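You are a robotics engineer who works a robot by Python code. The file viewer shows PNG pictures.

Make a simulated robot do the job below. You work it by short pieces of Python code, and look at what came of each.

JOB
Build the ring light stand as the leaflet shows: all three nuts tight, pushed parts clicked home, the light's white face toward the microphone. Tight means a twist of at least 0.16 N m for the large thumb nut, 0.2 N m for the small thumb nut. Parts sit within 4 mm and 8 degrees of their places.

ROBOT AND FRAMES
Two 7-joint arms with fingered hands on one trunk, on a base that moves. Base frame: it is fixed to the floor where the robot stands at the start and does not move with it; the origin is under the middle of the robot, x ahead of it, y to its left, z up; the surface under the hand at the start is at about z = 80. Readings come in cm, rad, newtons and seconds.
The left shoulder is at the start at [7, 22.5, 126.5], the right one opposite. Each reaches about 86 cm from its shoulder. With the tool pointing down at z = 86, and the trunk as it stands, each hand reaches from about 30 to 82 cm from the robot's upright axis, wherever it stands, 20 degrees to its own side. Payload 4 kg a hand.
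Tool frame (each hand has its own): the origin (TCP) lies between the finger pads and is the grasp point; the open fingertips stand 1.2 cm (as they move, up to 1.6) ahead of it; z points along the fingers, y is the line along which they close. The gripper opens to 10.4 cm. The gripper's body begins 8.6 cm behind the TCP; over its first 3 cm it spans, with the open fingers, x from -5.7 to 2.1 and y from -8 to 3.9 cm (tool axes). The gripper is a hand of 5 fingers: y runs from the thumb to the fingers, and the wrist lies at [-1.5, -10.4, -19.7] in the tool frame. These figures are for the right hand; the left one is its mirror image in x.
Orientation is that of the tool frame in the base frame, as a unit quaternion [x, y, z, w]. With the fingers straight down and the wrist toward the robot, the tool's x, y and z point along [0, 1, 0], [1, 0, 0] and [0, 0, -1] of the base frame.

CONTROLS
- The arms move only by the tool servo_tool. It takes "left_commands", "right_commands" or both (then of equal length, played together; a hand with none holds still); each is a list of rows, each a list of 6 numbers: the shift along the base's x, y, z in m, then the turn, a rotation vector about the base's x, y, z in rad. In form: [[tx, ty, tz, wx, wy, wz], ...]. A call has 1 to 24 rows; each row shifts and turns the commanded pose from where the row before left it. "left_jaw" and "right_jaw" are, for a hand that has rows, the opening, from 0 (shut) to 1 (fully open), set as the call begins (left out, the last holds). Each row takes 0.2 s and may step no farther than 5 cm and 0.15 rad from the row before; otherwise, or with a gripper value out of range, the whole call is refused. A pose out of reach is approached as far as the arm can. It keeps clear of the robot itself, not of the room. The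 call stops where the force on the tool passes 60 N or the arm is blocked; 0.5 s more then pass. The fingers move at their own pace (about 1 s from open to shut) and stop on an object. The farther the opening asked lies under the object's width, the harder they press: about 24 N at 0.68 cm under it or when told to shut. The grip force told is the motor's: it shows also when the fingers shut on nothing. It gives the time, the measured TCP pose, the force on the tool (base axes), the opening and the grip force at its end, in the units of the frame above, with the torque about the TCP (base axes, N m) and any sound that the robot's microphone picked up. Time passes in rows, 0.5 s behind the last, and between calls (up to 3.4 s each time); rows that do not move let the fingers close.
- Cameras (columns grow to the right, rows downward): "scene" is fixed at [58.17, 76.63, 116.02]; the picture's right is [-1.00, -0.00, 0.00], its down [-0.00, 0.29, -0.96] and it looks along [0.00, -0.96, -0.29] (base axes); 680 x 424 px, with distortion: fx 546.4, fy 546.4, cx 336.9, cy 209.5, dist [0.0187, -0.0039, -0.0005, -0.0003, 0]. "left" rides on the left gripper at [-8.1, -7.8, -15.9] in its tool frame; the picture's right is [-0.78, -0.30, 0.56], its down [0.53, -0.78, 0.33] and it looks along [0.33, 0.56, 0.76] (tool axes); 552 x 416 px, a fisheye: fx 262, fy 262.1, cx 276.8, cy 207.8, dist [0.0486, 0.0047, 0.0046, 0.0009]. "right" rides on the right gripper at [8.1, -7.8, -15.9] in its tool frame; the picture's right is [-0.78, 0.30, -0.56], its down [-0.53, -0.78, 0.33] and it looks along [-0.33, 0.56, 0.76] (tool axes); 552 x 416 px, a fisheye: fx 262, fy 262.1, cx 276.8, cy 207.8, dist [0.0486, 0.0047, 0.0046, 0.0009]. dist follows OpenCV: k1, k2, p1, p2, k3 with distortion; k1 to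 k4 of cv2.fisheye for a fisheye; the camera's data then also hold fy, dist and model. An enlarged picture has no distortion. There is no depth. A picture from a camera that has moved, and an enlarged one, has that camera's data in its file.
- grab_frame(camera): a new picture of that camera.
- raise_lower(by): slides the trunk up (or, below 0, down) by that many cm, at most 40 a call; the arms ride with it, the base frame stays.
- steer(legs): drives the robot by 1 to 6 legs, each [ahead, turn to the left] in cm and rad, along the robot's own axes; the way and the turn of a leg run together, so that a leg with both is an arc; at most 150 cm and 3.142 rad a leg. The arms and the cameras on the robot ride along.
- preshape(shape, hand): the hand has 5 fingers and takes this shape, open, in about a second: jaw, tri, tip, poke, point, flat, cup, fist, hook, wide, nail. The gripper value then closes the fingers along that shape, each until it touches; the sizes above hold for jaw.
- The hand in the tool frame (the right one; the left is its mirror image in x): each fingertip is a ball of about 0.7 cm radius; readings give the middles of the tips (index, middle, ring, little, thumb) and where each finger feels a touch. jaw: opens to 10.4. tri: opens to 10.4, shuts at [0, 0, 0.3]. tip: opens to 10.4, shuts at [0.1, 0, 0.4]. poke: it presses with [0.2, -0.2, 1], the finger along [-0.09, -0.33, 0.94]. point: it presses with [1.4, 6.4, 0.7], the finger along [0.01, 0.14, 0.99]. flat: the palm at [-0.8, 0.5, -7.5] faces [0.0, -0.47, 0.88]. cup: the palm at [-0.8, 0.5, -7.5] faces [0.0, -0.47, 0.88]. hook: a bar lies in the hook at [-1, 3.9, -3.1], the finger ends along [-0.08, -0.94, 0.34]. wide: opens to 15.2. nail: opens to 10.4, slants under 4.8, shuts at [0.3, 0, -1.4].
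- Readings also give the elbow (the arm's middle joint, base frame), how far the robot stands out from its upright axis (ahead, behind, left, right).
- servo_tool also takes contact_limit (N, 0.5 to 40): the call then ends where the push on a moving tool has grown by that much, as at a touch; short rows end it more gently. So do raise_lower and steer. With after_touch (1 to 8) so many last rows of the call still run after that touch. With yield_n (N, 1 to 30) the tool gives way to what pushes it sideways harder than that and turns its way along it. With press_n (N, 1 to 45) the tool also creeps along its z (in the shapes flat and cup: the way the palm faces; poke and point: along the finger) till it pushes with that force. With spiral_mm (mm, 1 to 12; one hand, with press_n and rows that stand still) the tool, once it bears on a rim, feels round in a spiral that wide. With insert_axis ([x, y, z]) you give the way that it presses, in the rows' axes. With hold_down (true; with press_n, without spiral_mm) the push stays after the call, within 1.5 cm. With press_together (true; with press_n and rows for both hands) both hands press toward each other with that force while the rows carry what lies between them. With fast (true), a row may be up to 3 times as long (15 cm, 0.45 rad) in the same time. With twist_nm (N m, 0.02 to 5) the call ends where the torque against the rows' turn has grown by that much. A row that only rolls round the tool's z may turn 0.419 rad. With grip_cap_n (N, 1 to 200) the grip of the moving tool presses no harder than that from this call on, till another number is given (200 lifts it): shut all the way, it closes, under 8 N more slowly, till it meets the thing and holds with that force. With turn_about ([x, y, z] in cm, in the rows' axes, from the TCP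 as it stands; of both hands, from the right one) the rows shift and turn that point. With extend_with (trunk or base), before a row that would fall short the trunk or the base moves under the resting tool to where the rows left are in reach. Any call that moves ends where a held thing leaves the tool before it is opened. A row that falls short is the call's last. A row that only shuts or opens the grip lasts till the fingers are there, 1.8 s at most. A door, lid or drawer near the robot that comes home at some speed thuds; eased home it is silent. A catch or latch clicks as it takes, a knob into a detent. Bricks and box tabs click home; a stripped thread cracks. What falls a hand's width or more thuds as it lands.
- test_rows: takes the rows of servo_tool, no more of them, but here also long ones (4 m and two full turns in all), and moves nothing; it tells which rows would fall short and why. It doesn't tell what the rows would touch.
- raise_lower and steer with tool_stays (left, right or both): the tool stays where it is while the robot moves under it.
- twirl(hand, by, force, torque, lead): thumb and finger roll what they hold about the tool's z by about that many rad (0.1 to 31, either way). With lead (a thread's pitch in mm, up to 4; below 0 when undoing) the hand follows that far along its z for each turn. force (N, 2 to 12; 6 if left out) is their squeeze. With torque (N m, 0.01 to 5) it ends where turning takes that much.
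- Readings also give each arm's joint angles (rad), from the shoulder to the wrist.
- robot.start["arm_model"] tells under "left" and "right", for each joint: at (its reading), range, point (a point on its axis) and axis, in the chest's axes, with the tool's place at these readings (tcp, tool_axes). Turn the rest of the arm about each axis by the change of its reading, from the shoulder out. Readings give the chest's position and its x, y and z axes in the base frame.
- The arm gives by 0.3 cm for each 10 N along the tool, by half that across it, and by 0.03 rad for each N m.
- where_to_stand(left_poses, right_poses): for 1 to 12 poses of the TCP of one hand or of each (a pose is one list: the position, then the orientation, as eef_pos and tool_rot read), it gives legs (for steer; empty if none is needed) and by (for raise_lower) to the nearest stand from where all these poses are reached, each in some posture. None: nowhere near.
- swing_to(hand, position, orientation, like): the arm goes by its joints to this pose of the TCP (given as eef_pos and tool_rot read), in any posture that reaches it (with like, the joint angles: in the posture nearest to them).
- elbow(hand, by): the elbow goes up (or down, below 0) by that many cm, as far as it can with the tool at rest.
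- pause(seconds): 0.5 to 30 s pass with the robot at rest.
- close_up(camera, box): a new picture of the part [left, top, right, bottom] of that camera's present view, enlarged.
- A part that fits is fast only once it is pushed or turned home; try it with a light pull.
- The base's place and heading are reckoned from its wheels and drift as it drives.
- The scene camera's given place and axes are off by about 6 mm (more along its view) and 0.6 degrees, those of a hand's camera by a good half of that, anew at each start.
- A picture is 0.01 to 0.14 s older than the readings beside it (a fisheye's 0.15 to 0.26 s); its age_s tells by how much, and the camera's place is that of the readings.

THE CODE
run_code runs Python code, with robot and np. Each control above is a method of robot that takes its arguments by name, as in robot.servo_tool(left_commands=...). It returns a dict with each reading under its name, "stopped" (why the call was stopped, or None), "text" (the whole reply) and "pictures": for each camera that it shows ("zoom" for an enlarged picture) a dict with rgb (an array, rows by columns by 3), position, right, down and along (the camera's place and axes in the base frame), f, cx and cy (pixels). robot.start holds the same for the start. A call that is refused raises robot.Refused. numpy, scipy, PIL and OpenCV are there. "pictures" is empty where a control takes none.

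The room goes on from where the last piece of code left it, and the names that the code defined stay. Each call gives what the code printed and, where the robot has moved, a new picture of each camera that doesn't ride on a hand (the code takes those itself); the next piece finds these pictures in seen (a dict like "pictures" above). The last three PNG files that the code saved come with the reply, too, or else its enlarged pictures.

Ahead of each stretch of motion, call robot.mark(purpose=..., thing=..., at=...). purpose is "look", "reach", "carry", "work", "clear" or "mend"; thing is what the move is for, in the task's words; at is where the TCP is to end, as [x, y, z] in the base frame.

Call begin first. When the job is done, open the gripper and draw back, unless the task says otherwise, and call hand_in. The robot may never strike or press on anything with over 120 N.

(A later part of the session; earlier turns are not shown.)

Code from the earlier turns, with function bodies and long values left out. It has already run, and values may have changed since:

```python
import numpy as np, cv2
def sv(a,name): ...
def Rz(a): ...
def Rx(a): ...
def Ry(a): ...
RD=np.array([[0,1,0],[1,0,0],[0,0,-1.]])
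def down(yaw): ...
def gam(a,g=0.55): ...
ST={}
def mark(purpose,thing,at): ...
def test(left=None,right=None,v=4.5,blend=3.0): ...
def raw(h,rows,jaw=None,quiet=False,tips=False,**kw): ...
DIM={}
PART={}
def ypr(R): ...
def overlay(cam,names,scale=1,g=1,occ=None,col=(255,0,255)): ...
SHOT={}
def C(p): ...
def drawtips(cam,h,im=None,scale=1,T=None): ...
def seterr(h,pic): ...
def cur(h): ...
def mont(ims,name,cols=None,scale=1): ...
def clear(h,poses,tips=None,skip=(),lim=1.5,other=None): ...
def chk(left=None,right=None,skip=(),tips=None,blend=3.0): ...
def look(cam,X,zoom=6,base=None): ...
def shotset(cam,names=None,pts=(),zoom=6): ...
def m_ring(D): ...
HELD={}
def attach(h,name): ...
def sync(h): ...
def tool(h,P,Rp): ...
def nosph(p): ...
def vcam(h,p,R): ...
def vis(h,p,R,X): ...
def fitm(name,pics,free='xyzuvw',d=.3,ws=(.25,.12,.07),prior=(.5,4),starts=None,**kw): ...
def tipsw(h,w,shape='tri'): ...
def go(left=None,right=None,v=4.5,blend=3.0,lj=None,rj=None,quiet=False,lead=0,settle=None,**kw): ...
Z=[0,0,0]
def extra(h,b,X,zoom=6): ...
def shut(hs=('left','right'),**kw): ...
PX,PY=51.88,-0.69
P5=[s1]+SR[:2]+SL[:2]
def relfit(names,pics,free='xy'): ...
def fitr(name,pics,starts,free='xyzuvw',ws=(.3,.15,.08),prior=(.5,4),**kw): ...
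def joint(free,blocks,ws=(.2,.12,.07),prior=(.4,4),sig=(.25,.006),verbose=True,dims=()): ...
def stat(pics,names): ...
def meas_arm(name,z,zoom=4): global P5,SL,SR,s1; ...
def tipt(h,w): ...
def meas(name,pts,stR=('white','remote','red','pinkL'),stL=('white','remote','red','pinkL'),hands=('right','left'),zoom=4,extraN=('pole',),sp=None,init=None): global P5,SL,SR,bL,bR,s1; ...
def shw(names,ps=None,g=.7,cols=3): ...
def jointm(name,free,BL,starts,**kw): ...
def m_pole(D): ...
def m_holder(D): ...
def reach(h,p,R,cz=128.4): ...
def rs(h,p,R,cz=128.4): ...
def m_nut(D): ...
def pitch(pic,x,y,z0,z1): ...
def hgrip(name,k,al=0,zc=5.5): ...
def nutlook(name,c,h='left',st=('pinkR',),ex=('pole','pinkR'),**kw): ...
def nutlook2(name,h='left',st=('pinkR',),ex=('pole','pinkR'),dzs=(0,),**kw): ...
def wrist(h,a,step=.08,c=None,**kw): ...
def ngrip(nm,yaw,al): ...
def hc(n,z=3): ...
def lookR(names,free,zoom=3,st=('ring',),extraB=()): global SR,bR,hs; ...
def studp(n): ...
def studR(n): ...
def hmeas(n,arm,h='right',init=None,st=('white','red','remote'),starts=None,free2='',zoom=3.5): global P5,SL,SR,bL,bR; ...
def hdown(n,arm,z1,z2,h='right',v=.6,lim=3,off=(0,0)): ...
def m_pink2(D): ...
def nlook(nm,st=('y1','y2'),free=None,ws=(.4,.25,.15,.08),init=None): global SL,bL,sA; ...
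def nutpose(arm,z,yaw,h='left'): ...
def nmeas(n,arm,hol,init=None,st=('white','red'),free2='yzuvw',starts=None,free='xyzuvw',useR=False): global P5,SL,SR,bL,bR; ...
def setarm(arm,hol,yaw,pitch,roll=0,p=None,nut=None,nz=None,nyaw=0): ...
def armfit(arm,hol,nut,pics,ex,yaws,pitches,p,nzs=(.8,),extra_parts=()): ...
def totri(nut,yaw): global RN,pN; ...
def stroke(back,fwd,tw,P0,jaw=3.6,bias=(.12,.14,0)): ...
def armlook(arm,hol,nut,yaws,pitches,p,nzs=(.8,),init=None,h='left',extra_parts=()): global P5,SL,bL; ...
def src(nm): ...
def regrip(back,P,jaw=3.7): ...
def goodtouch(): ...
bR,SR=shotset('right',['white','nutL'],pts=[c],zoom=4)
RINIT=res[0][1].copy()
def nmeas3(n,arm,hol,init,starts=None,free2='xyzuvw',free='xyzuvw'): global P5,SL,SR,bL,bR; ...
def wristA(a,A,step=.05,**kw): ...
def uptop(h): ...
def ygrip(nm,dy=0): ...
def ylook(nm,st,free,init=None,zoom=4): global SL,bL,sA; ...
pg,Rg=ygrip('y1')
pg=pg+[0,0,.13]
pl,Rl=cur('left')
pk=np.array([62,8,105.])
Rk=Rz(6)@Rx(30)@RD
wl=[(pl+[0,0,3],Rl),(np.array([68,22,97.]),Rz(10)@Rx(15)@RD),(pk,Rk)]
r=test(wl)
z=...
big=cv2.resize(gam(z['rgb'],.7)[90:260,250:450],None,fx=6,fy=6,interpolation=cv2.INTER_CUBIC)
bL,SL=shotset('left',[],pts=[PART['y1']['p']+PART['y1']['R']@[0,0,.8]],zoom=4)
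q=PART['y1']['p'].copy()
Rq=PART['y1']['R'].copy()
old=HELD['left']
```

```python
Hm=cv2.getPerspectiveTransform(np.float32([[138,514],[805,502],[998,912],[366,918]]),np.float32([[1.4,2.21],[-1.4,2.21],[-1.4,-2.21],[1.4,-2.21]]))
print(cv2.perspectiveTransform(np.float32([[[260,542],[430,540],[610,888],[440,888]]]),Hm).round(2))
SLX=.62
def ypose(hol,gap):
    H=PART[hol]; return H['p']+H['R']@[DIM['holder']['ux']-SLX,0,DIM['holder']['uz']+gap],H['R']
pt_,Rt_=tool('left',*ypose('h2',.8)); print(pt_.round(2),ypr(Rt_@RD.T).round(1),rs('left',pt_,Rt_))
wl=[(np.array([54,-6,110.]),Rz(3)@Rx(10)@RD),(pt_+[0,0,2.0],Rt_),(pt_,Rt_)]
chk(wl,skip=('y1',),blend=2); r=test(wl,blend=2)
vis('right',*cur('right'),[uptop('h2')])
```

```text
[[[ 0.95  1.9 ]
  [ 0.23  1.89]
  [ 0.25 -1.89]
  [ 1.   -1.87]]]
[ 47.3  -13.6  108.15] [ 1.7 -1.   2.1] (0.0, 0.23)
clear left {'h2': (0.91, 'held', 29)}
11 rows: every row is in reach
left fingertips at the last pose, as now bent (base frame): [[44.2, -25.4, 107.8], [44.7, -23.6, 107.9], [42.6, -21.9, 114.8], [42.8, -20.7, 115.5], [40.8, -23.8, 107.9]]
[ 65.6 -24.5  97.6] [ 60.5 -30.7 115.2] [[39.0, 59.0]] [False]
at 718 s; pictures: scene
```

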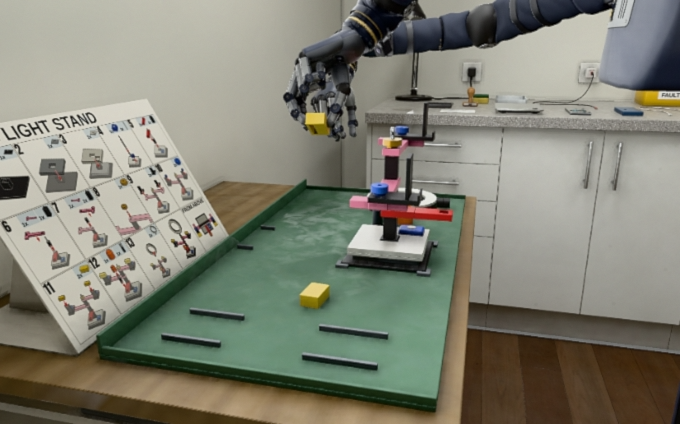

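```python
SLX=.61
go(wl,v=3.5,blend=2); sync('left')
def ymeas(n,hol,arm,init,useR=True,starts=None,stL=('white','ring'),freeH='xyzuvw',free='xyzuvw'):
    global bL,SL,P5,bR,SR
    U=uptop(hol); q=PART[n]['p'].copy(); Rq=PART[n]['R'].copy(); S=studp(arm)
    bL,SL=shotset('left',list(stL),pts=[U+[-.3,0,0],S+[-3,0,1]],zoom=3.5); SHOT[bL['shot']]=np.array(init,float)
    s1=look('scene',U+[1,0,-2],6); P5=[s1,SL[0]]; ex=SL[1:2]; st=stat(SL,list(stL))
    if useR:
        bR,SR=shotset('right',['white','nutL'],pts=[U,S+[-2,0,1]],zoom=5); SHOT[bR['shot']]=RINIT.copy(); P5.append(SR[0]); ex=ex+SR[1:2]; st=st+stat(SR,['white','nutL','remote'])
    for p in P5+ex: p['occ']=list(PART)
    BL=[(p,k) for p in P5+ex for k in (n,arm,hol)]+st
    joint({arm:'xyzuvw',hol:freeH},[b for b in BL if b[1]!=n],ws=(.35,.2,.1),prior=(.3,3),verbose=False)
    jointm(n,free,BL,starts or [(q+d,Rq) for d in ([0,0,0],[-.2,0,0],[.2,0,0],[0,-.25,0],[0,.25,0])],ws=(.3,.15,.08),prior=(.5,5))
    seterr('left',bL); H=PART[hol]
    print('slot-upright',((PART[n]['p']+PART[n]['R']@[SLX,0,0]-uptop(hol))@H['R']).round(3),'rel ypr',ypr(H['R'].T@PART[n]['R']).round(1),'holder',H['p'].round(2),ypr(H['R']).round(1))
    mont([overlay(C(p),[n,hol],1,.6) for p in P5],'b.png',3)
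ymeas('y1','h2','pinkR',[0,-.1,0,0,0,0])
```

```text
left p [ 47.11 -13.57 108.02] ypr [ 2.  -1.   2.2] F [ 0.7  0.6 -1.1] M [ 0.06  0.   -0.01] w 1.88 g 22.1 q [ 1.69 -0.16 -1.68  1.85  1.07 -1.75  2.01] el [ 47.  15. 132.]
   t: 720.7 | left_mean force: [0.11, 0.04, -0.1] | left_touch: [[-0.9, 1.3, 0.37], [0.94, 1.29, 0.41], -, -, [0.09, -1.51, 0.3]] | right_mean force: [-0.01, 0.13, 0.24] | left joints allow a turn about the tool's z of: [3.491, -0.698] | chest position: [8.0, -1.75, 128.54]
422 [ 46.9  -13.74 106.65] [0.3 1.1 3.3]
422 [ 46.91 -13.74 106.65] [0.1 0.3 3.2]
405 [ 46.91 -13.75 106.66] [0.1 0.3 3. ]
402 [ 47.16 -13.72 106.64] [0.1 0.  3.1]
398 [ 46.91 -13.19 106.69] [0.9 0.2 2.9]
{'right156': ([-0.2, -0.38, -0.07], [-3.7, -0.5, -4.6]), 'left155': ([-0.14, -0.06, 0.06], [0.8, 0.3, 0.3])}
err left [-0.15 -0.05  0.07] [0.8 0.3 0.3]
slot-upright [-0.272 -0.21   0.612] rel ypr [0.6 1.3 0.9] holder [ 52.03 -13.26  99.25] [-0.4 -0.2  2.4]
at 721 s; pictures: scene, b.png
```

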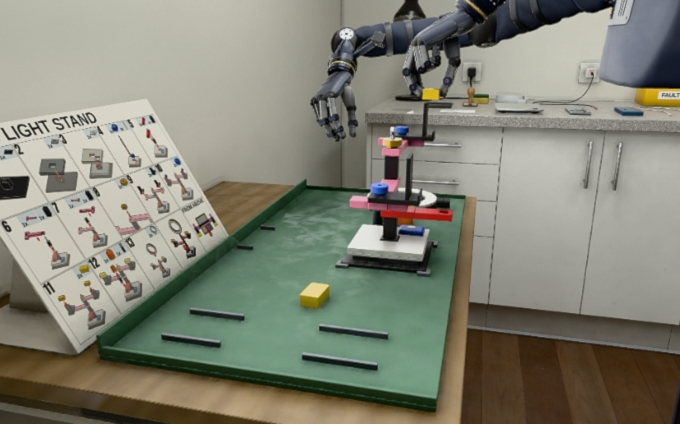

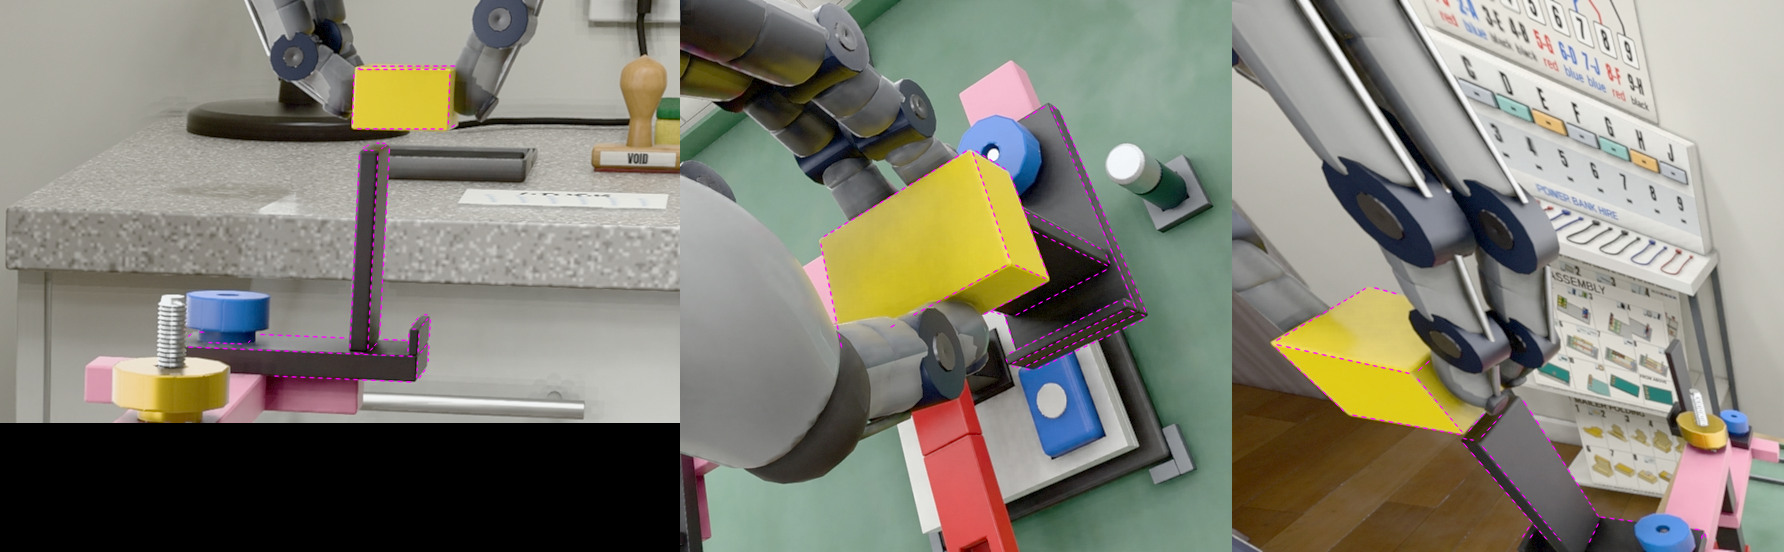

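```python
attach('left','y1')
p1,R1=tool('left',*ypose('h2',.25)); p1=p1+[-.08,-.02,0]; print((p1-cur('left')[0]).round(2))
go([(p1,R1)],v=.25,contact_limit=3); sync('left')
ymeas('y1','h2','pinkR',SHOT[bL['shot']])
```

```text
[ 0.17  0.23 -0.37]
left p [ 47.28 -13.44 107.93] ypr [ 1.7 -2.3  1.4] F [ 0.8  0.8 -0.5] M [-0.01  0.01 -0.04] w 1.88 g 21.3 q [ 1.67 -0.15 -1.67  1.87  1.03 -1.76  2.01] el [ 47.  16. 131.]
   t: 722.9 | left_mean force: [0.12, -0.16, -0.31] | left_touch: [[-0.88, 1.32, 0.41], [0.85, 1.28, 0.43], -, -, [0.01, -1.55, 0.26]] | right_mean force: [-0.26, -0.01, -0.05] | left joints allow a turn about the tool's z of: [3.665, -0.698] | chest position: [7.91, -1.96, 128.23]
479 [ 47.19 -13.57 106.44] [-0.4 -1.5  2.6]
479 [ 47.19 -13.57 106.44] [-0.4 -1.5  2.6]
479 [ 47.19 -13.57 106.44] [-0.4 -1.5  2.6]
478 [ 47.19 -13.58 106.45] [-0.4 -1.4  2.6]
448 [ 47.41 -13.59 106.45] [-0.1 -1.4  2.3]
{'right158': ([-0.2, -0.28, -0.14], [-2.7, -0.8, -3.6]), 'left157': ([-0.06, -0.14, -0.0], [1.2, -1.9, -0.6])}
err left [-0.03 -0.13  0.03] [ 1.2 -1.9 -0.6]
slot-upright [ 0.006 -0.012  0.426] rel ypr [-0.2 -1.2  0.2] holder [ 52.04 -13.28  99.26] [-0.2 -0.2  2.4]
at 723 s; pictures: scene, b.png
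```

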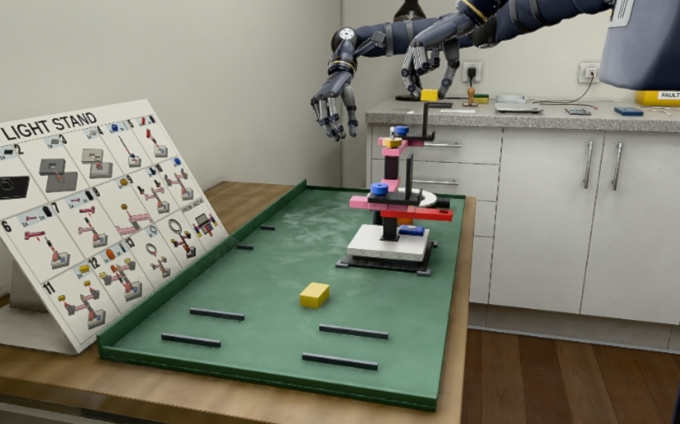

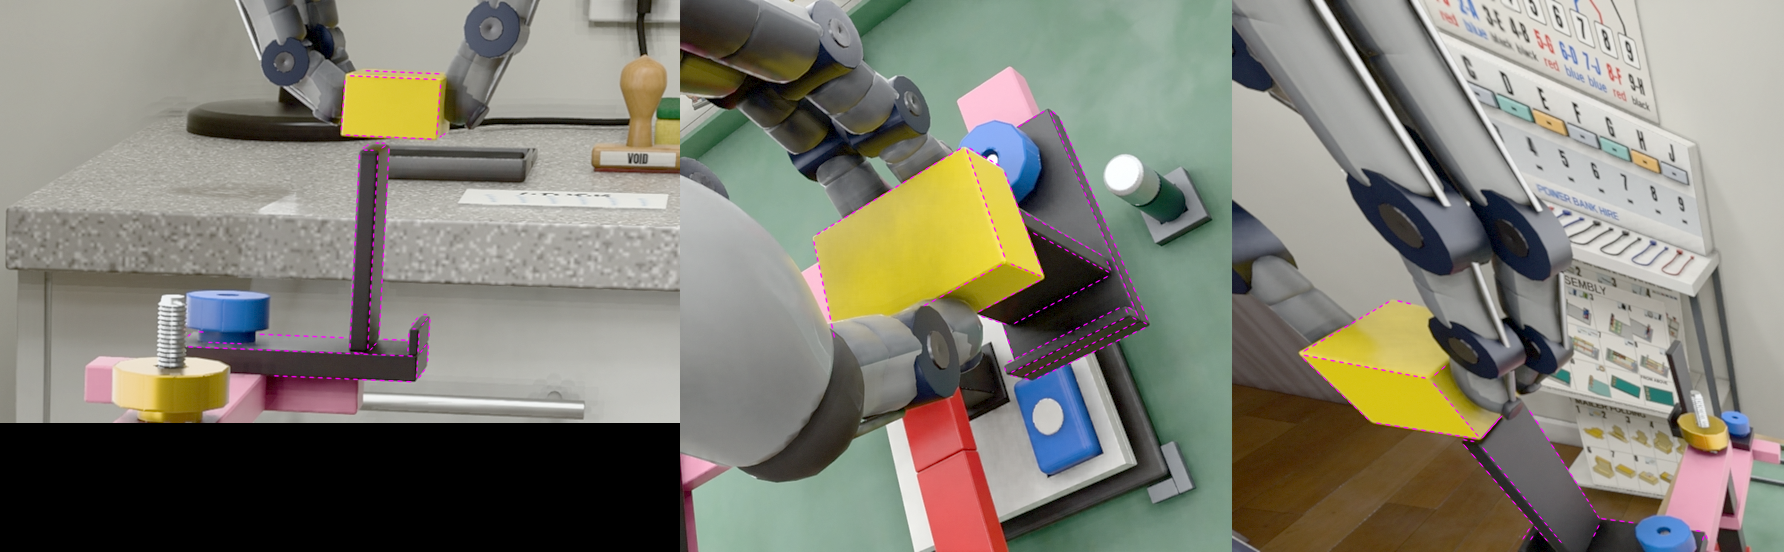

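```python
attach('left','y1'); A=PART['h2']['R'][:,2]
r=raw('left',[list(-A*.14)]*13+[Z],tips=True,contact_limit=4); sync('left')
ymeas('y1','h2','pinkR',SHOT[bL['shot']],starts=[(PART['y1']['p']+[0,0,dz],PART['y1']['R']) for dz in (0,.25,-.2)])
```

```text
left p [ 47.23 -13.53 106.19] ypr [ 1.6 -2.4  1.4] F [-0.6 -2.3  2.2] M [-0.    0.06 -0.04] w 1.88 g 22.2 q [ 1.58 -0.14 -1.67  1.88  0.94 -1.8   1.99] el [ 47.  16. 129.]
  tips [[-0.92, 1.76, 0.46], [0.91, 1.7, 0.4], [2.48, -0.4, -6.52], [3.74, -0.53, -7.12], [-0.07, -2.0, 0.31]]
   t: 725.9 | left_touch: [[-0.99, 1.34, 0.44], [0.96, 1.27, 0.39], -, -, [-0.08, -1.51, 0.33]] | left joints allow a turn about the tool's z of: [3.665, -0.873] | chest position: [7.85, -1.94, 128.63] | heard: snap
452 [ 47.12 -13.53 104.75] [-0.  -1.3  2.4]
450 [ 47.12 -13.52 104.75] [-0.  -1.4  2.5]
448 [ 47.13 -13.52 104.75] [-0.1 -1.7  2.5]
{'left159': ([-0.12, -0.09, 0.06], [-0.4, -1.0, -0.2]), 'right160': ([-0.21, -0.28, -0.16], [-2.2, -0.4, -3.9])}
err left [-0.1  -0.1   0.06] [-0.4 -1.  -0.2]
slot-upright [ 0.053 -0.041 -1.109] rel ypr [ 0.3 -0.3  0.2] holder [ 52.   -13.28  99.16] [-0.3 -1.   2.2]
at 726 s; pictures: scene, b.png
```

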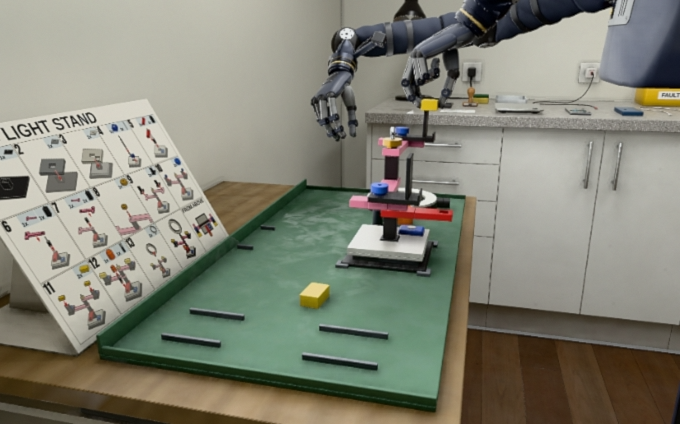

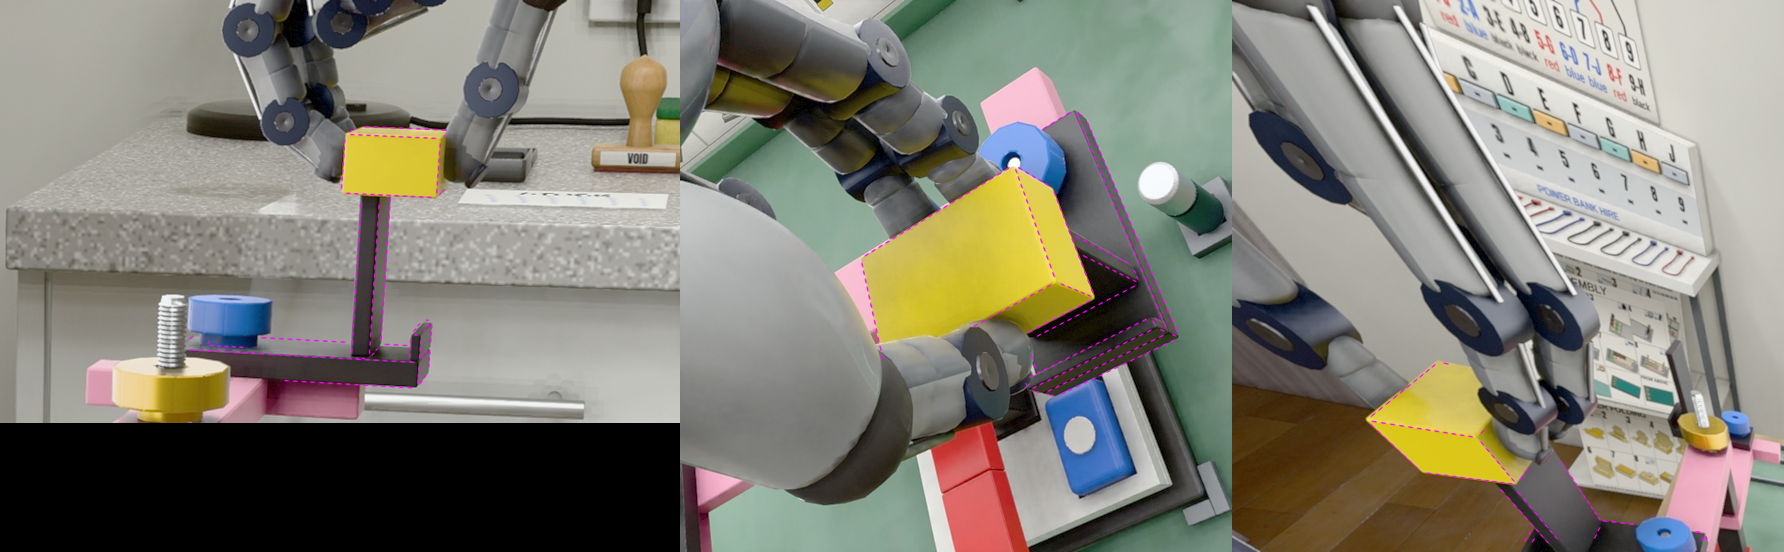

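```python
mark('work','yellow clamp',cur('left')[0])
z0=cur('left')[0].copy()
r=raw('left',[list(-A*.07)]*5+[Z],contact_limit=4); print((cur('left')[0]-z0).round(2))
```

```text
left p [ 47.11 -13.59 105.87] ypr [ 1.7 -2.3  1.3] F [-0.9 -3.5  4.3] M [-0.01  0.08 -0.05] w 1.86 g 21.7 q [ 1.57 -0.14 -1.68  1.87  0.93 -1.79  1.99] el [ 47.  16. 128.]
   t: 727.3 | left_touch: [[-0.84, 1.31, 0.44], [0.86, 1.35, 0.38], -, -, [-0.11, -1.42, 0.26]] | left joints allow a turn about the tool's z of: [3.665, -0.873] | chest position: [7.81, -1.96, 128.63]
[-0.05 -0.09 -0.35]
at 727 s; pictures: scene
```

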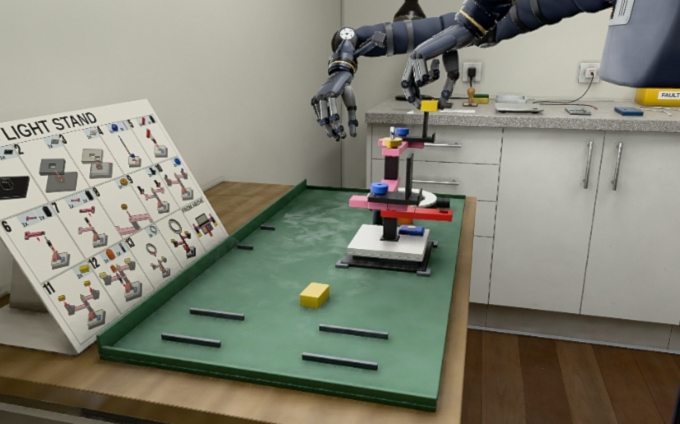

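```python
sync('left'); PART['h2']['p']=PART['h2']['p']+[0,0,-.15]
ymeas('y1','h2','pinkR',SHOT[bL['shot']],starts=[(PART['y1']['p']+[0,0,dz],PART['y1']['R']) for dz in (0,.2)])
im0=P5[0]['rgb'].copy(); attach('left','y1')
r=raw('left',[list(A*.14)]*7+[Z],contact_limit=6.5); print((cur('left')[0]-z0).round(2)); sync('left')
s=look('scene',uptop('h2')+[1,0,-2],6); mont([gam(im0,.6),gam(s['rgb'],.6)],'a.png',2,scale=1.3)
```

```text
464 [ 47.13 -13.62 104.5 ] [-0.2 -0.9  4.1]
437 [ 47.01 -13.7  104.67] [ 0.2 -0.2  4.3]
{'right162': ([-0.1, -0.32, -0.23], [-1.9, -1.3, -3.7]), 'left161': ([-0.02, -0.15, -0.07], [1.4, -1.9, -0.3])}
err left [ 0.01 -0.13 -0.04] [ 1.4 -1.9 -0.3]
slot-upright [ 0.017 -0.021 -1.18 ] rel ypr [ 0.2 -0.1  0.3] holder [ 52.01 -13.26  98.95] [-0.3 -0.7  3.7]
left p [ 47.27 -13.53 106.59] ypr [ 1.7 -2.3  1.4] F [ 0.1  0.1 -1.2] M [0.01 0.05 0.04] w 1.87 g 22.4 q [ 1.58 -0.14 -1.66  1.87  0.94 -1.8   1.98] el [ 47.  16. 129.]
   t: 729.1 | left_touch: [[-0.86, 1.35, 0.4], [0.93, 1.25, 0.36], -, -, [-0.12, -1.54, 0.33]] | left joints allow a turn about the tool's z of: [3.665, -0.873] | chest position: [7.9, -1.89, 128.62] | heard: pop
[ 0.11 -0.03  0.36]
at 729 s; pictures: scene, b.png, a.png
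```

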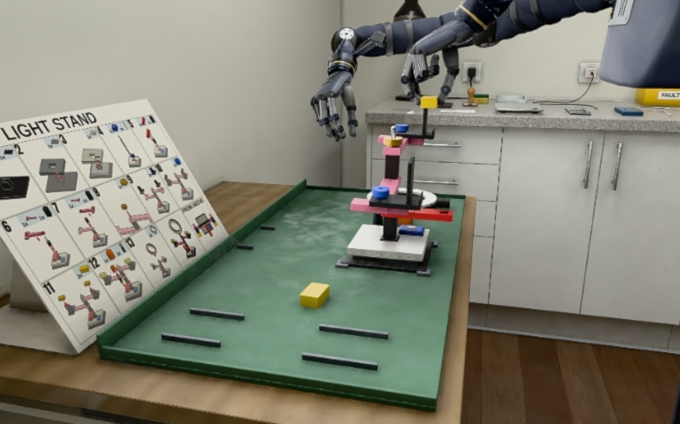

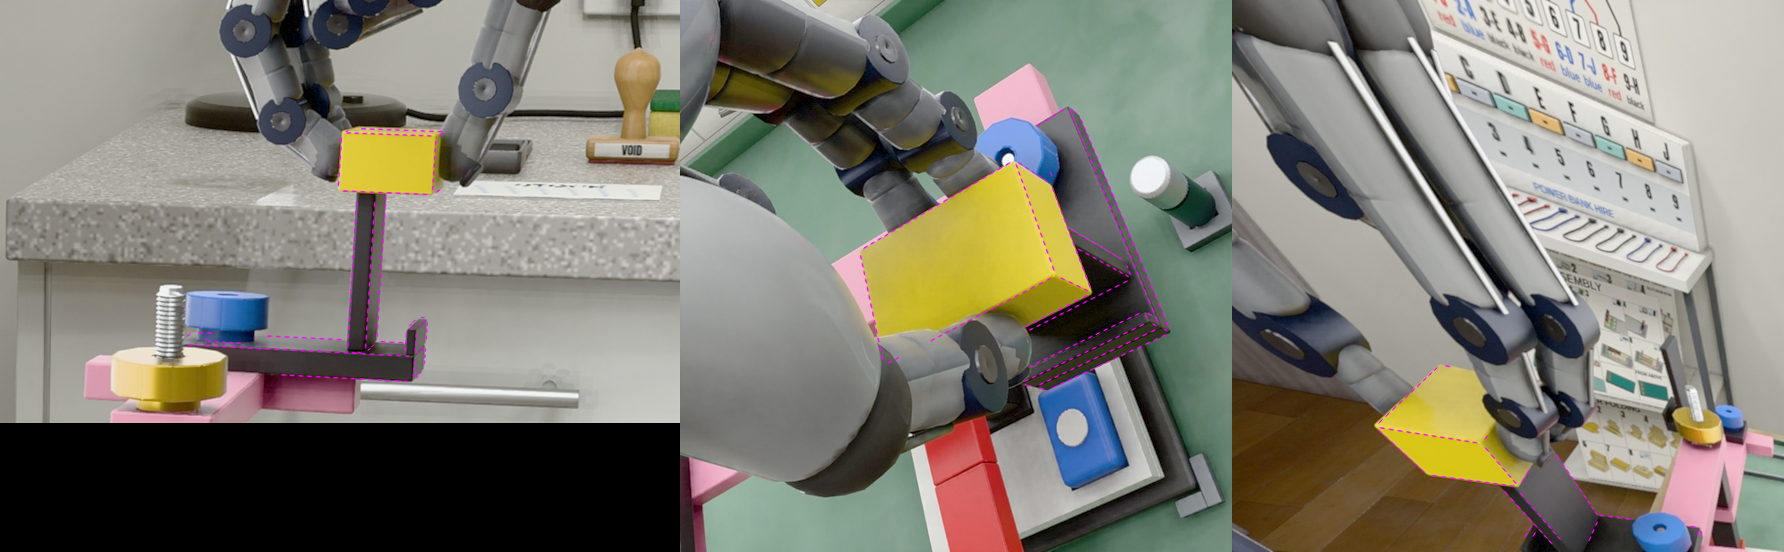

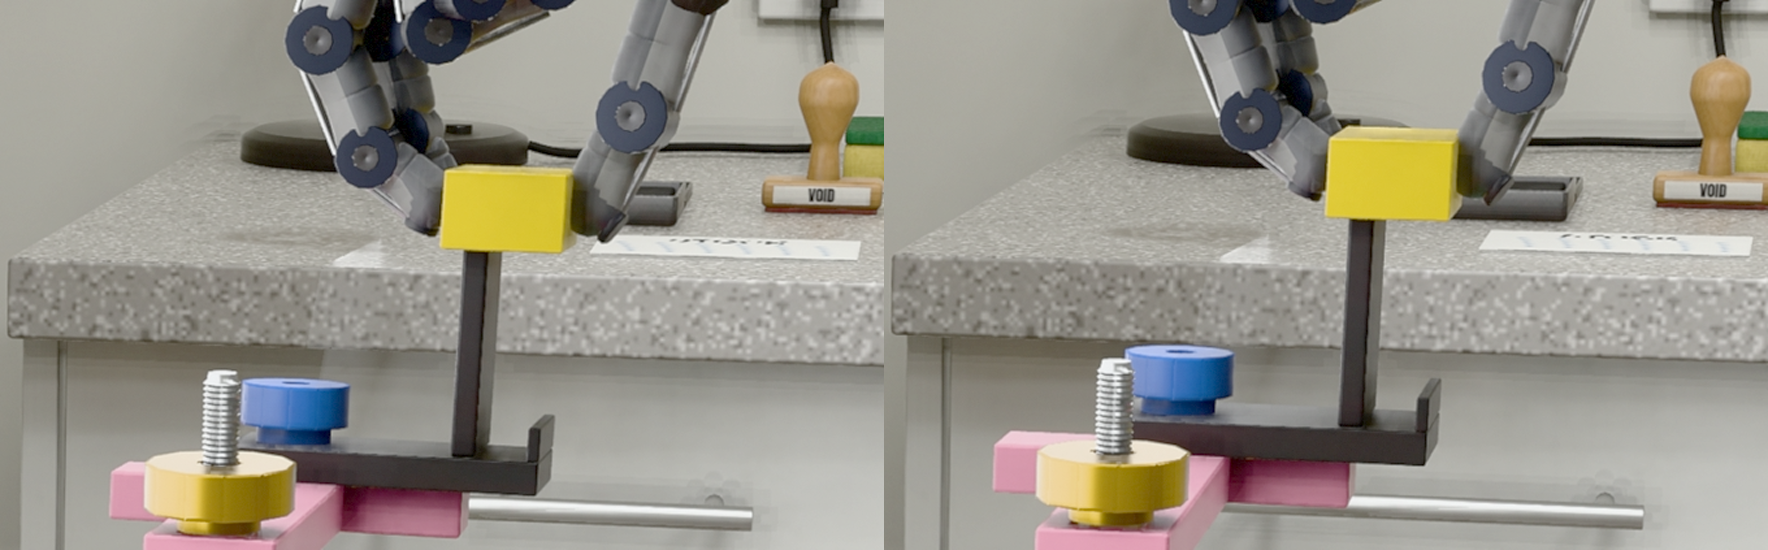

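```python
a=look('scene',[PX,PY,87],6); b=look('scene',[PX,PY,97],6); c_=look('scene',[PX-2,12,97],6)
for p in (a,b,c_): p['occ']=list(PART)
print([k for k in PART]); print(DIM['pole'],DIM['spacer'],PART['pole']['p'].round(2))
names=['white','pole','red','pinkL','pinkR','nutL','h1']+[k for k in PART if k.startswith('s') and PART[k]['kind']=='spacer']
mont([gam(p['rgb'],.6) for p in (a,b,c_)]+[overlay(C(p),names,1,.6) for p in (a,b,c_)],'b.png',3)
```

```text
['white', 'steel', 'base', 'red', 'pinkL', 'pinkR', 'sp1', 'sp2', 'sp3', 'pole', 'y1', 'y2', 'nutA', 'nutB', 'nutL', 'mstand', 'mic', 'foam', 'remote', 'ring', 'h1', 'h2']
{'a': np.float64(1.3475466040112205), 't': 18.35, 'r': np.float64(0.3789526566267301), 'sz': 21.769999999999996, 'rt': 0.3} {'a': np.float64(2.1317960539453873), 't': np.float64(3.938458961990696), 'h': np.float64(1.5213750429380148)} [51.88 -0.69 81.5 ]
at 729 s; pictures: b.png
```

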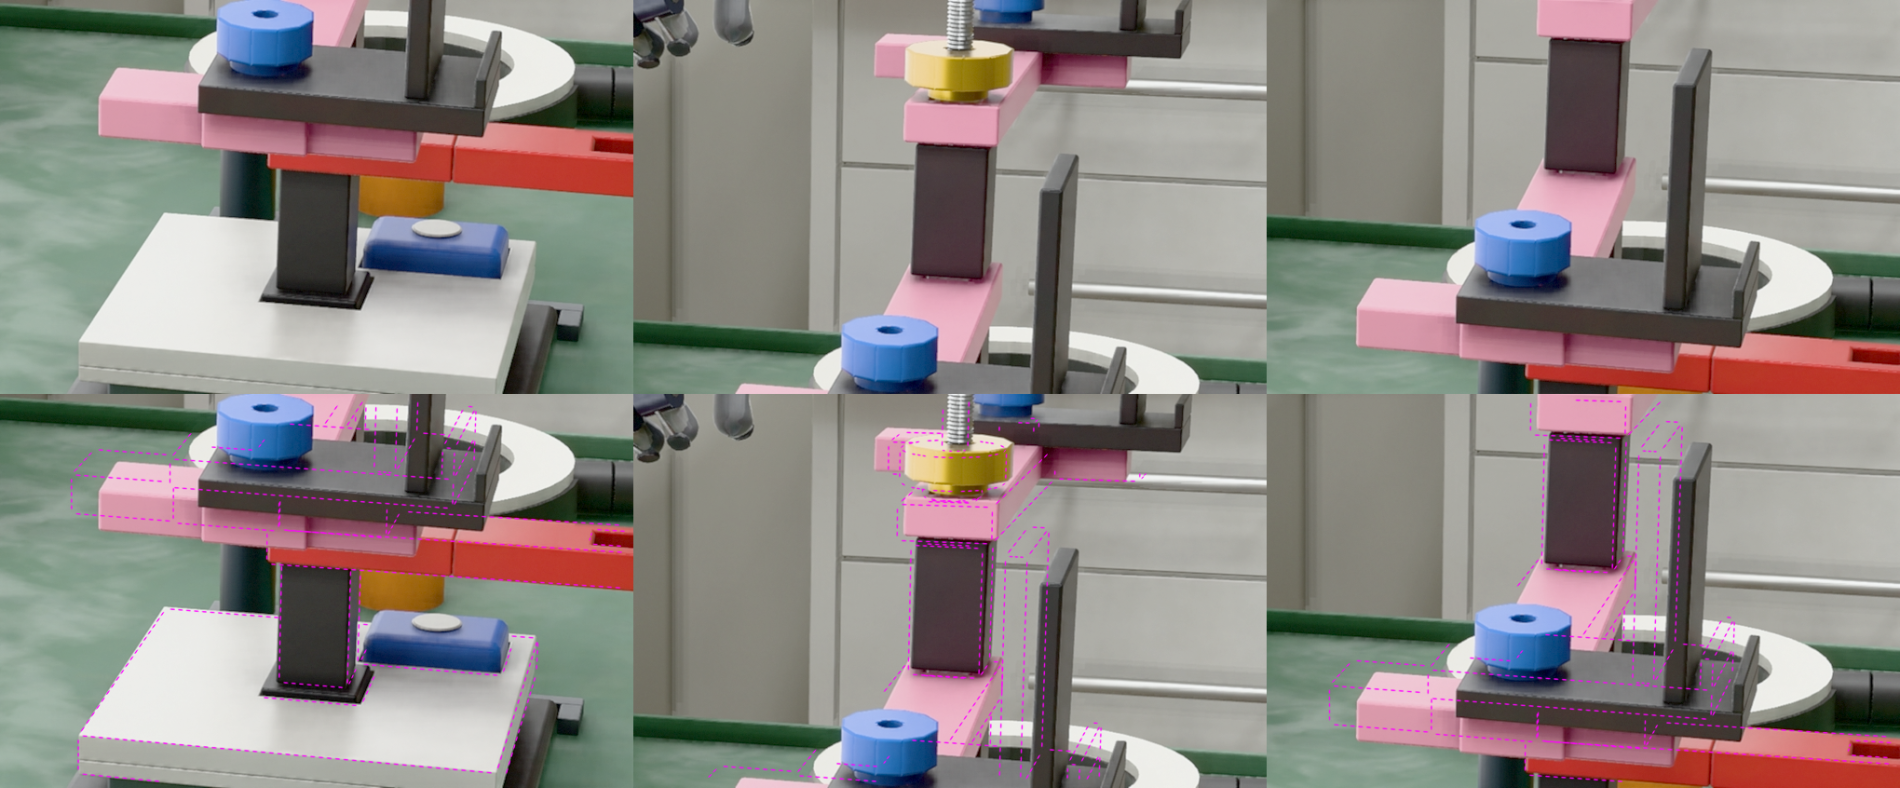

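```python
old={k:(PART[k]['p'].copy(),PART[k]['R'].copy()) for k in ['pole','nutL','sp1','sp2','sp3','red','pinkL','pinkR']}
PART['h2']['p']=PART['h2']['p']+[0,0,.6]; PART['h2']['R']=Rx(.8); PART['pinkR']['R']=Rz(-89.7)@Ry(.8); PART['pinkR']['p']=PART['pinkR']['p']+[0,0,.15]
ymeas('y1','h2','pinkR',SHOT[bL['shot']],starts=[(PART['y1']['p']+[0,0,dz],PART['y1']['R']) for dz in (0,.2,-.2)])
t=look('scene',[PX,PY,101],6); t['occ']=list(PART); bR2,SR2=shotset('right',[],pts=[np.array([PX,PY,101.])],zoom=6); SHOT[bR2['shot']]=SHOT[bR['shot']].copy()
PART['nutL']['p']=old['nutL'][0]+[0,0,.15]
fit_=joint({'nutL':'xyz'},[(t,'nutL'),(SR2[0],'nutL')]+stat(SR,['white','remote']),ws=(.25,.15,.08),prior=(.3,3))
print('nutL moved',(PART['nutL']['p']-old['nutL'][0]).round(2))
mont([overlay(C(p),['nutL','pole'],1,.6) for p in (t,SR2[0])],'a.png',2,scale=1.3)
```

```text
440 [ 47.24 -13.5  105.23] [ 0.6 -0.3  1.7]
438 [ 47.23 -13.49 105.21] [ 0.6 -0.3  2.1]
437 [ 47.24 -13.5  105.22] [ 0.6 -0.4  1.9]
{'right164': ([-0.08, -0.36, -0.27], [2.1, 0.5, -4.0]), 'left163': ([0.03, -0.11, -0.11], [-0.5, 1.2, -0.4])}
err left [ 0.02 -0.12 -0.13] [-0.5  1.2 -0.4]
slot-upright [ 0.046 -0.049 -1.161] rel ypr [0.1 0.4 0.2] holder [ 52.09 -13.26  99.65] [ 0.5 -0.7  1.6]
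nutL [ 51.729  -0.612 100.102] [13.21  0.    0.  ]
score 102 {'right164': ([-0.04, -0.36, -0.04], [-1.2, 0.1, -3.9]), 'right165': ([-0.01, -0.02, -0.11], [-1.9, 1.4, 0.2])} {}
nutL moved [-0.19  0.05  0.2 ]
at 729 s; pictures: b.png, a.png
```

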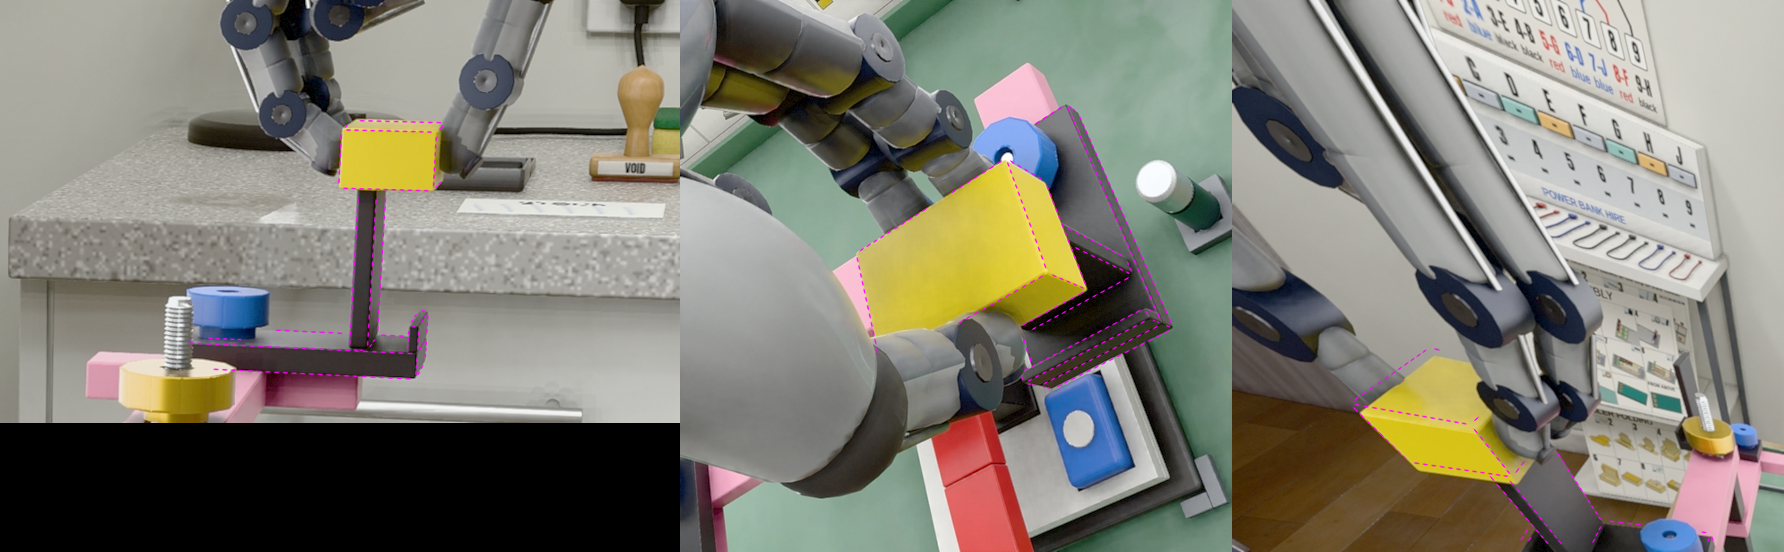

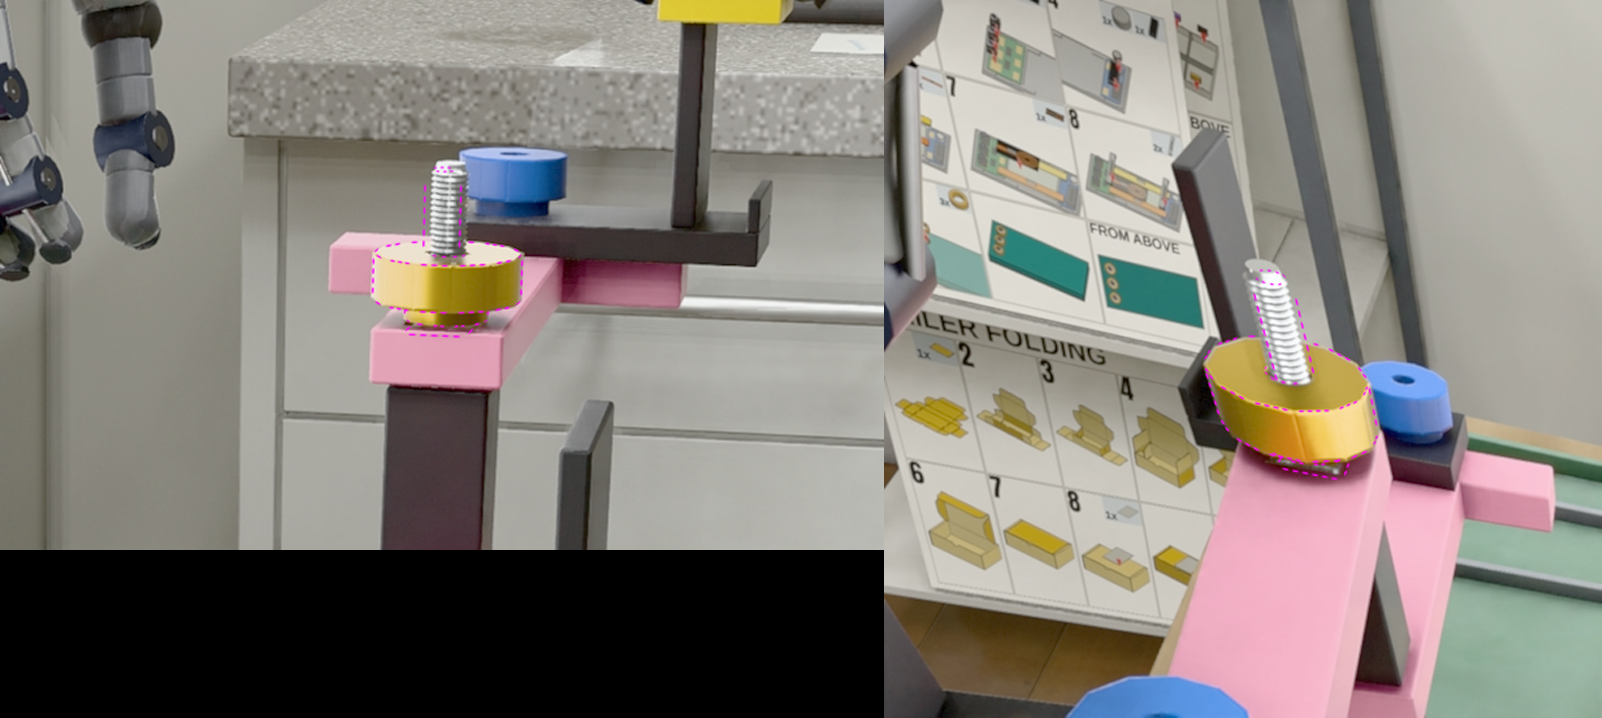

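```python
print(DIM['nutL'])
RINIT=np.array([-.08,-.33,-.18,-.003,-.001,-.003])
for k in ['pole']: PART[k]['p']=old[k][0]+[-.08,.03,.2]
setarm('pinkL','h1',91.5,3.4,nut='nutA',nz=.77)
pl,Rl=cur('left'); Nn=PART['nutL']['p'].copy()
for yaw in (-20,-40,-60): print(yaw,rs('left',Nn+[0,0,1.4],down(yaw)))
Rp=down(-45); pp=Nn+[0,0,1.42]
wl=[(pl+[0,0,2.6],Rl),(np.array([50.5,-5,108.5]),down(-25)),(pp+[0,0,4],Rp),(pp+[0,0,2.2],Rp)]
HELD.pop('left',None)
chk(wl,tips=tipsw('left',4.4),blend=1.5); clear('left',[(pp,Rp),(pp-[0,0,.3],Rp)],tipsw('left',4.4)); r=test(wl+[(pp,Rp)],blend=1.5)
```

```text
{'r': np.float64(1.5925008059540668), 'z0': np.float64(0.41615299185663196), 't': np.float64(1.4072736807171307), 'h': np.float64(0.4508847653958587), 'rc': 0.88}
-20 (0.0, 0.35)
-40 (0.0, 0.37)
-60 (0.0, 0.44)
clear left {'y1': (0.75, 'thumb8', 0), 'h2': (1.36, 'middle8', 0)}
clear left {'pinkR': (0.36, 'index8', 1), 'pole': (1.46, 'middle8', 1), 'nutL': (0.67, 'thumb8', 0)}
12 rows: every row is in reach
left fingertips at the last pose, as now bent (base frame): [[50.4, -14.3, 101.3], [52.0, -13.5, 101.3], [52.2, -10.7, 108.2], [53.1, -10.0, 108.8], [49.2, -10.9, 101.4]]
at 729 s; pictures: scene
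```

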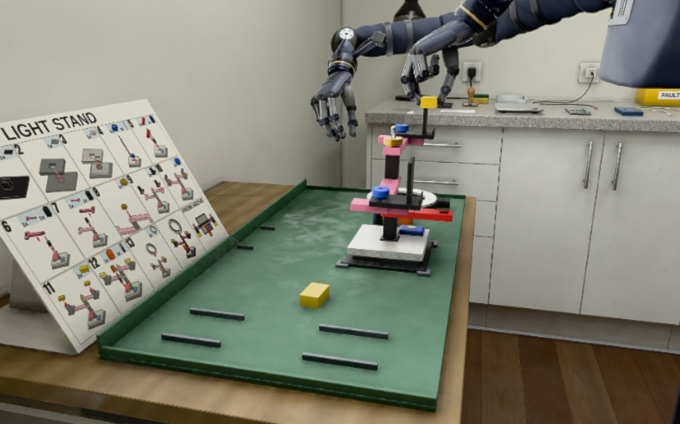

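```python
mark('clear','yellow clamp',wl[0][0])
raw('left',[list(-A*.15)]*2,quiet=True); print(ST['left']['F'].round(1))
raw('left',[Z,Z],jaw=4.4/10.4)
mark('mend','pole',pp)
go(wl,v=3,blend=1.5)
def plook(init,h='left'):
    global bL,SL,bR,SR,P5
    c=PART['nutL']['p']+[0,0,1.2]
    bL,SL=shotset('left',['white','red'],pts=[c],zoom=4); SHOT[bL['shot']]=np.array(init,float)
    bR,SR=shotset('right',['white'],pts=[c],zoom=6); SHOT[bR['shot']]=RINIT.copy()
    s1=look('scene',c,6); P5=[s1,SL[0],SR[0]]
    for p in P5: p['occ']=list(PART)
    joint({'nutL':'xyz'},[(p,'nutL') for p in P5]+stat(SL,['white','remote'])+stat(SR,['white','remote']),ws=(.3,.15,.08),prior=(.3,3)); seterr('left',bL)
    print('nut z rise',round(PART['nutL']['p'][2]-99.9,2),'tcp-nut',(cur('left')[0]-PART['nutL']['p']).round(2))
    mont([drawtips(C(p),'left',overlay(C(p),['nutL'],1,.6)) for p in P5],'b.png',3)
plook([0,-.1,0,0,0,0])
```

```text
[ 0.1  0.2 -0.8]
left p [ 47.24 -13.51 106.22] ypr [ 1.5 -2.1  1.4] F [-0.3  0.2  0.2] M [-0.02 -0.    0.02] w 4.3 g 0.2 q [ 1.58 -0.14 -1.66  1.88  0.94 -1.8   1.99] el [ 47.  16. 128.]
   t: 731.4 | left_mean force: [0.11, 0.11, -0.21] | right_mean force: [-0.15, -0.3, 0.06] | left joints allow a turn about the tool's z of: [3.665, -0.873] | chest position: [7.88, -1.9, 128.62]
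left p [ 52.    -0.51 103.67] ypr [-45.   -0.4  -0.1] F [ 0.2 -0.5  0.3] M [-0.03 -0.01  0.01] w 4.3 g 0.0 q [ 1.56  0.57 -1.71  2.15  0.96 -1.03  0.97] el [ 44.  39. 127.]
   t: 734.9 | left_mean force: [0.16, -0.09, -0.14] | right_mean force: [-0.2, 0.06, -0.21] | left joints allow a turn about the tool's z of: [3.665, -2.094] | chest position: [7.91, -1.94, 127.82]
nutL [ 51.632  -0.671 100.054] [13.21  0.    0.  ]
score 171 {'left166': ([0.23, 0.08, -0.02], [-3.8, 3.2, -6.6]), 'right167': ([-0.01, -0.39, -0.15], [1.3, 0.6, -3.0])} {}
err left [ 0.19 -0.05 -0.06] [-3.8  3.2 -6.6]
nut z rise 0.15 tcp-nut [0.53 0.23 3.69]
at 735 s; pictures: scene, b.png
```

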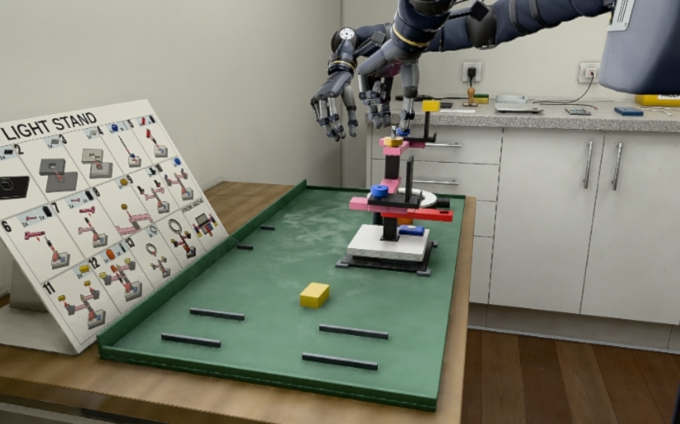

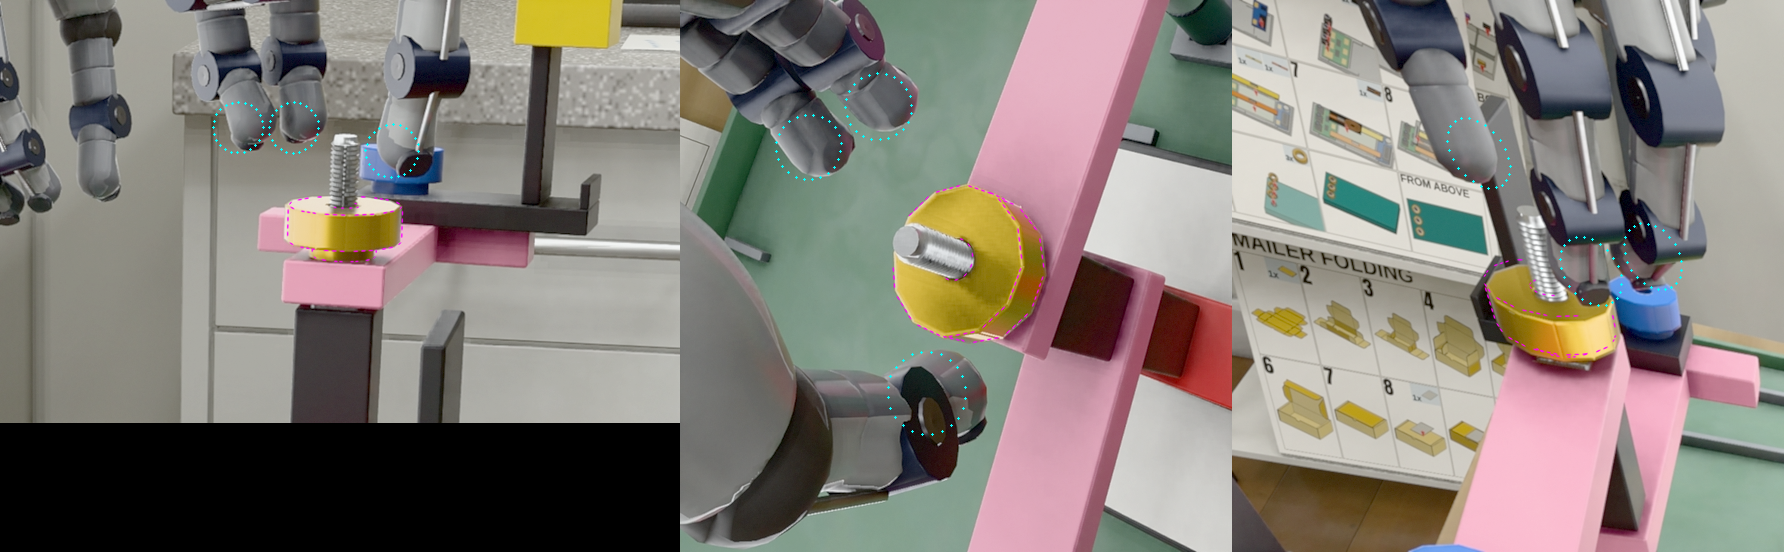

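```python
pl,Rl=cur('left'); d=np.array([-.25,-.15,-2.25])
go([(pl+d*[1,1,.35],Rl),(pl+d,Rl)],v=.6,blend=.3,contact_limit=3)
plook([.05,-.05,0,0,0,0])
```

```text
left p [ 51.74  -0.63 101.75] ypr [-45.4  -0.5  -0.3] F [-0.3 -0.7  0.4] M [0.   0.   0.04] w 4.3 g 0.0 q [ 1.51  0.56 -1.73  2.14  0.88 -1.02  0.99] el [ 44.  39. 126.]
   t: 737.1 | left_mean force: [-0.08, 0.01, 0.22] | right_mean force: [-0.1, 0.26, -0.06] | left joints allow a turn about the tool's z of: [3.665, -2.094] | chest position: [7.91, -1.93, 127.82]
nutL [ 51.652  -0.715 100.051] [13.21  0.    0.  ]
score 192 {'left168': ([0.1, 0.01, -0.13], [-0.3, 0.2, -8.4]), 'right169': ([-0.05, -0.39, -0.07], [-0.1, -0.4, -3.6])} {}
err left [ 0.1  -0.09 -0.13] [-0.3  0.2 -8.4]
nut z rise 0.15 tcp-nut [-0.01  0.04  1.63]
at 737 s; pictures: scene, b.png
```

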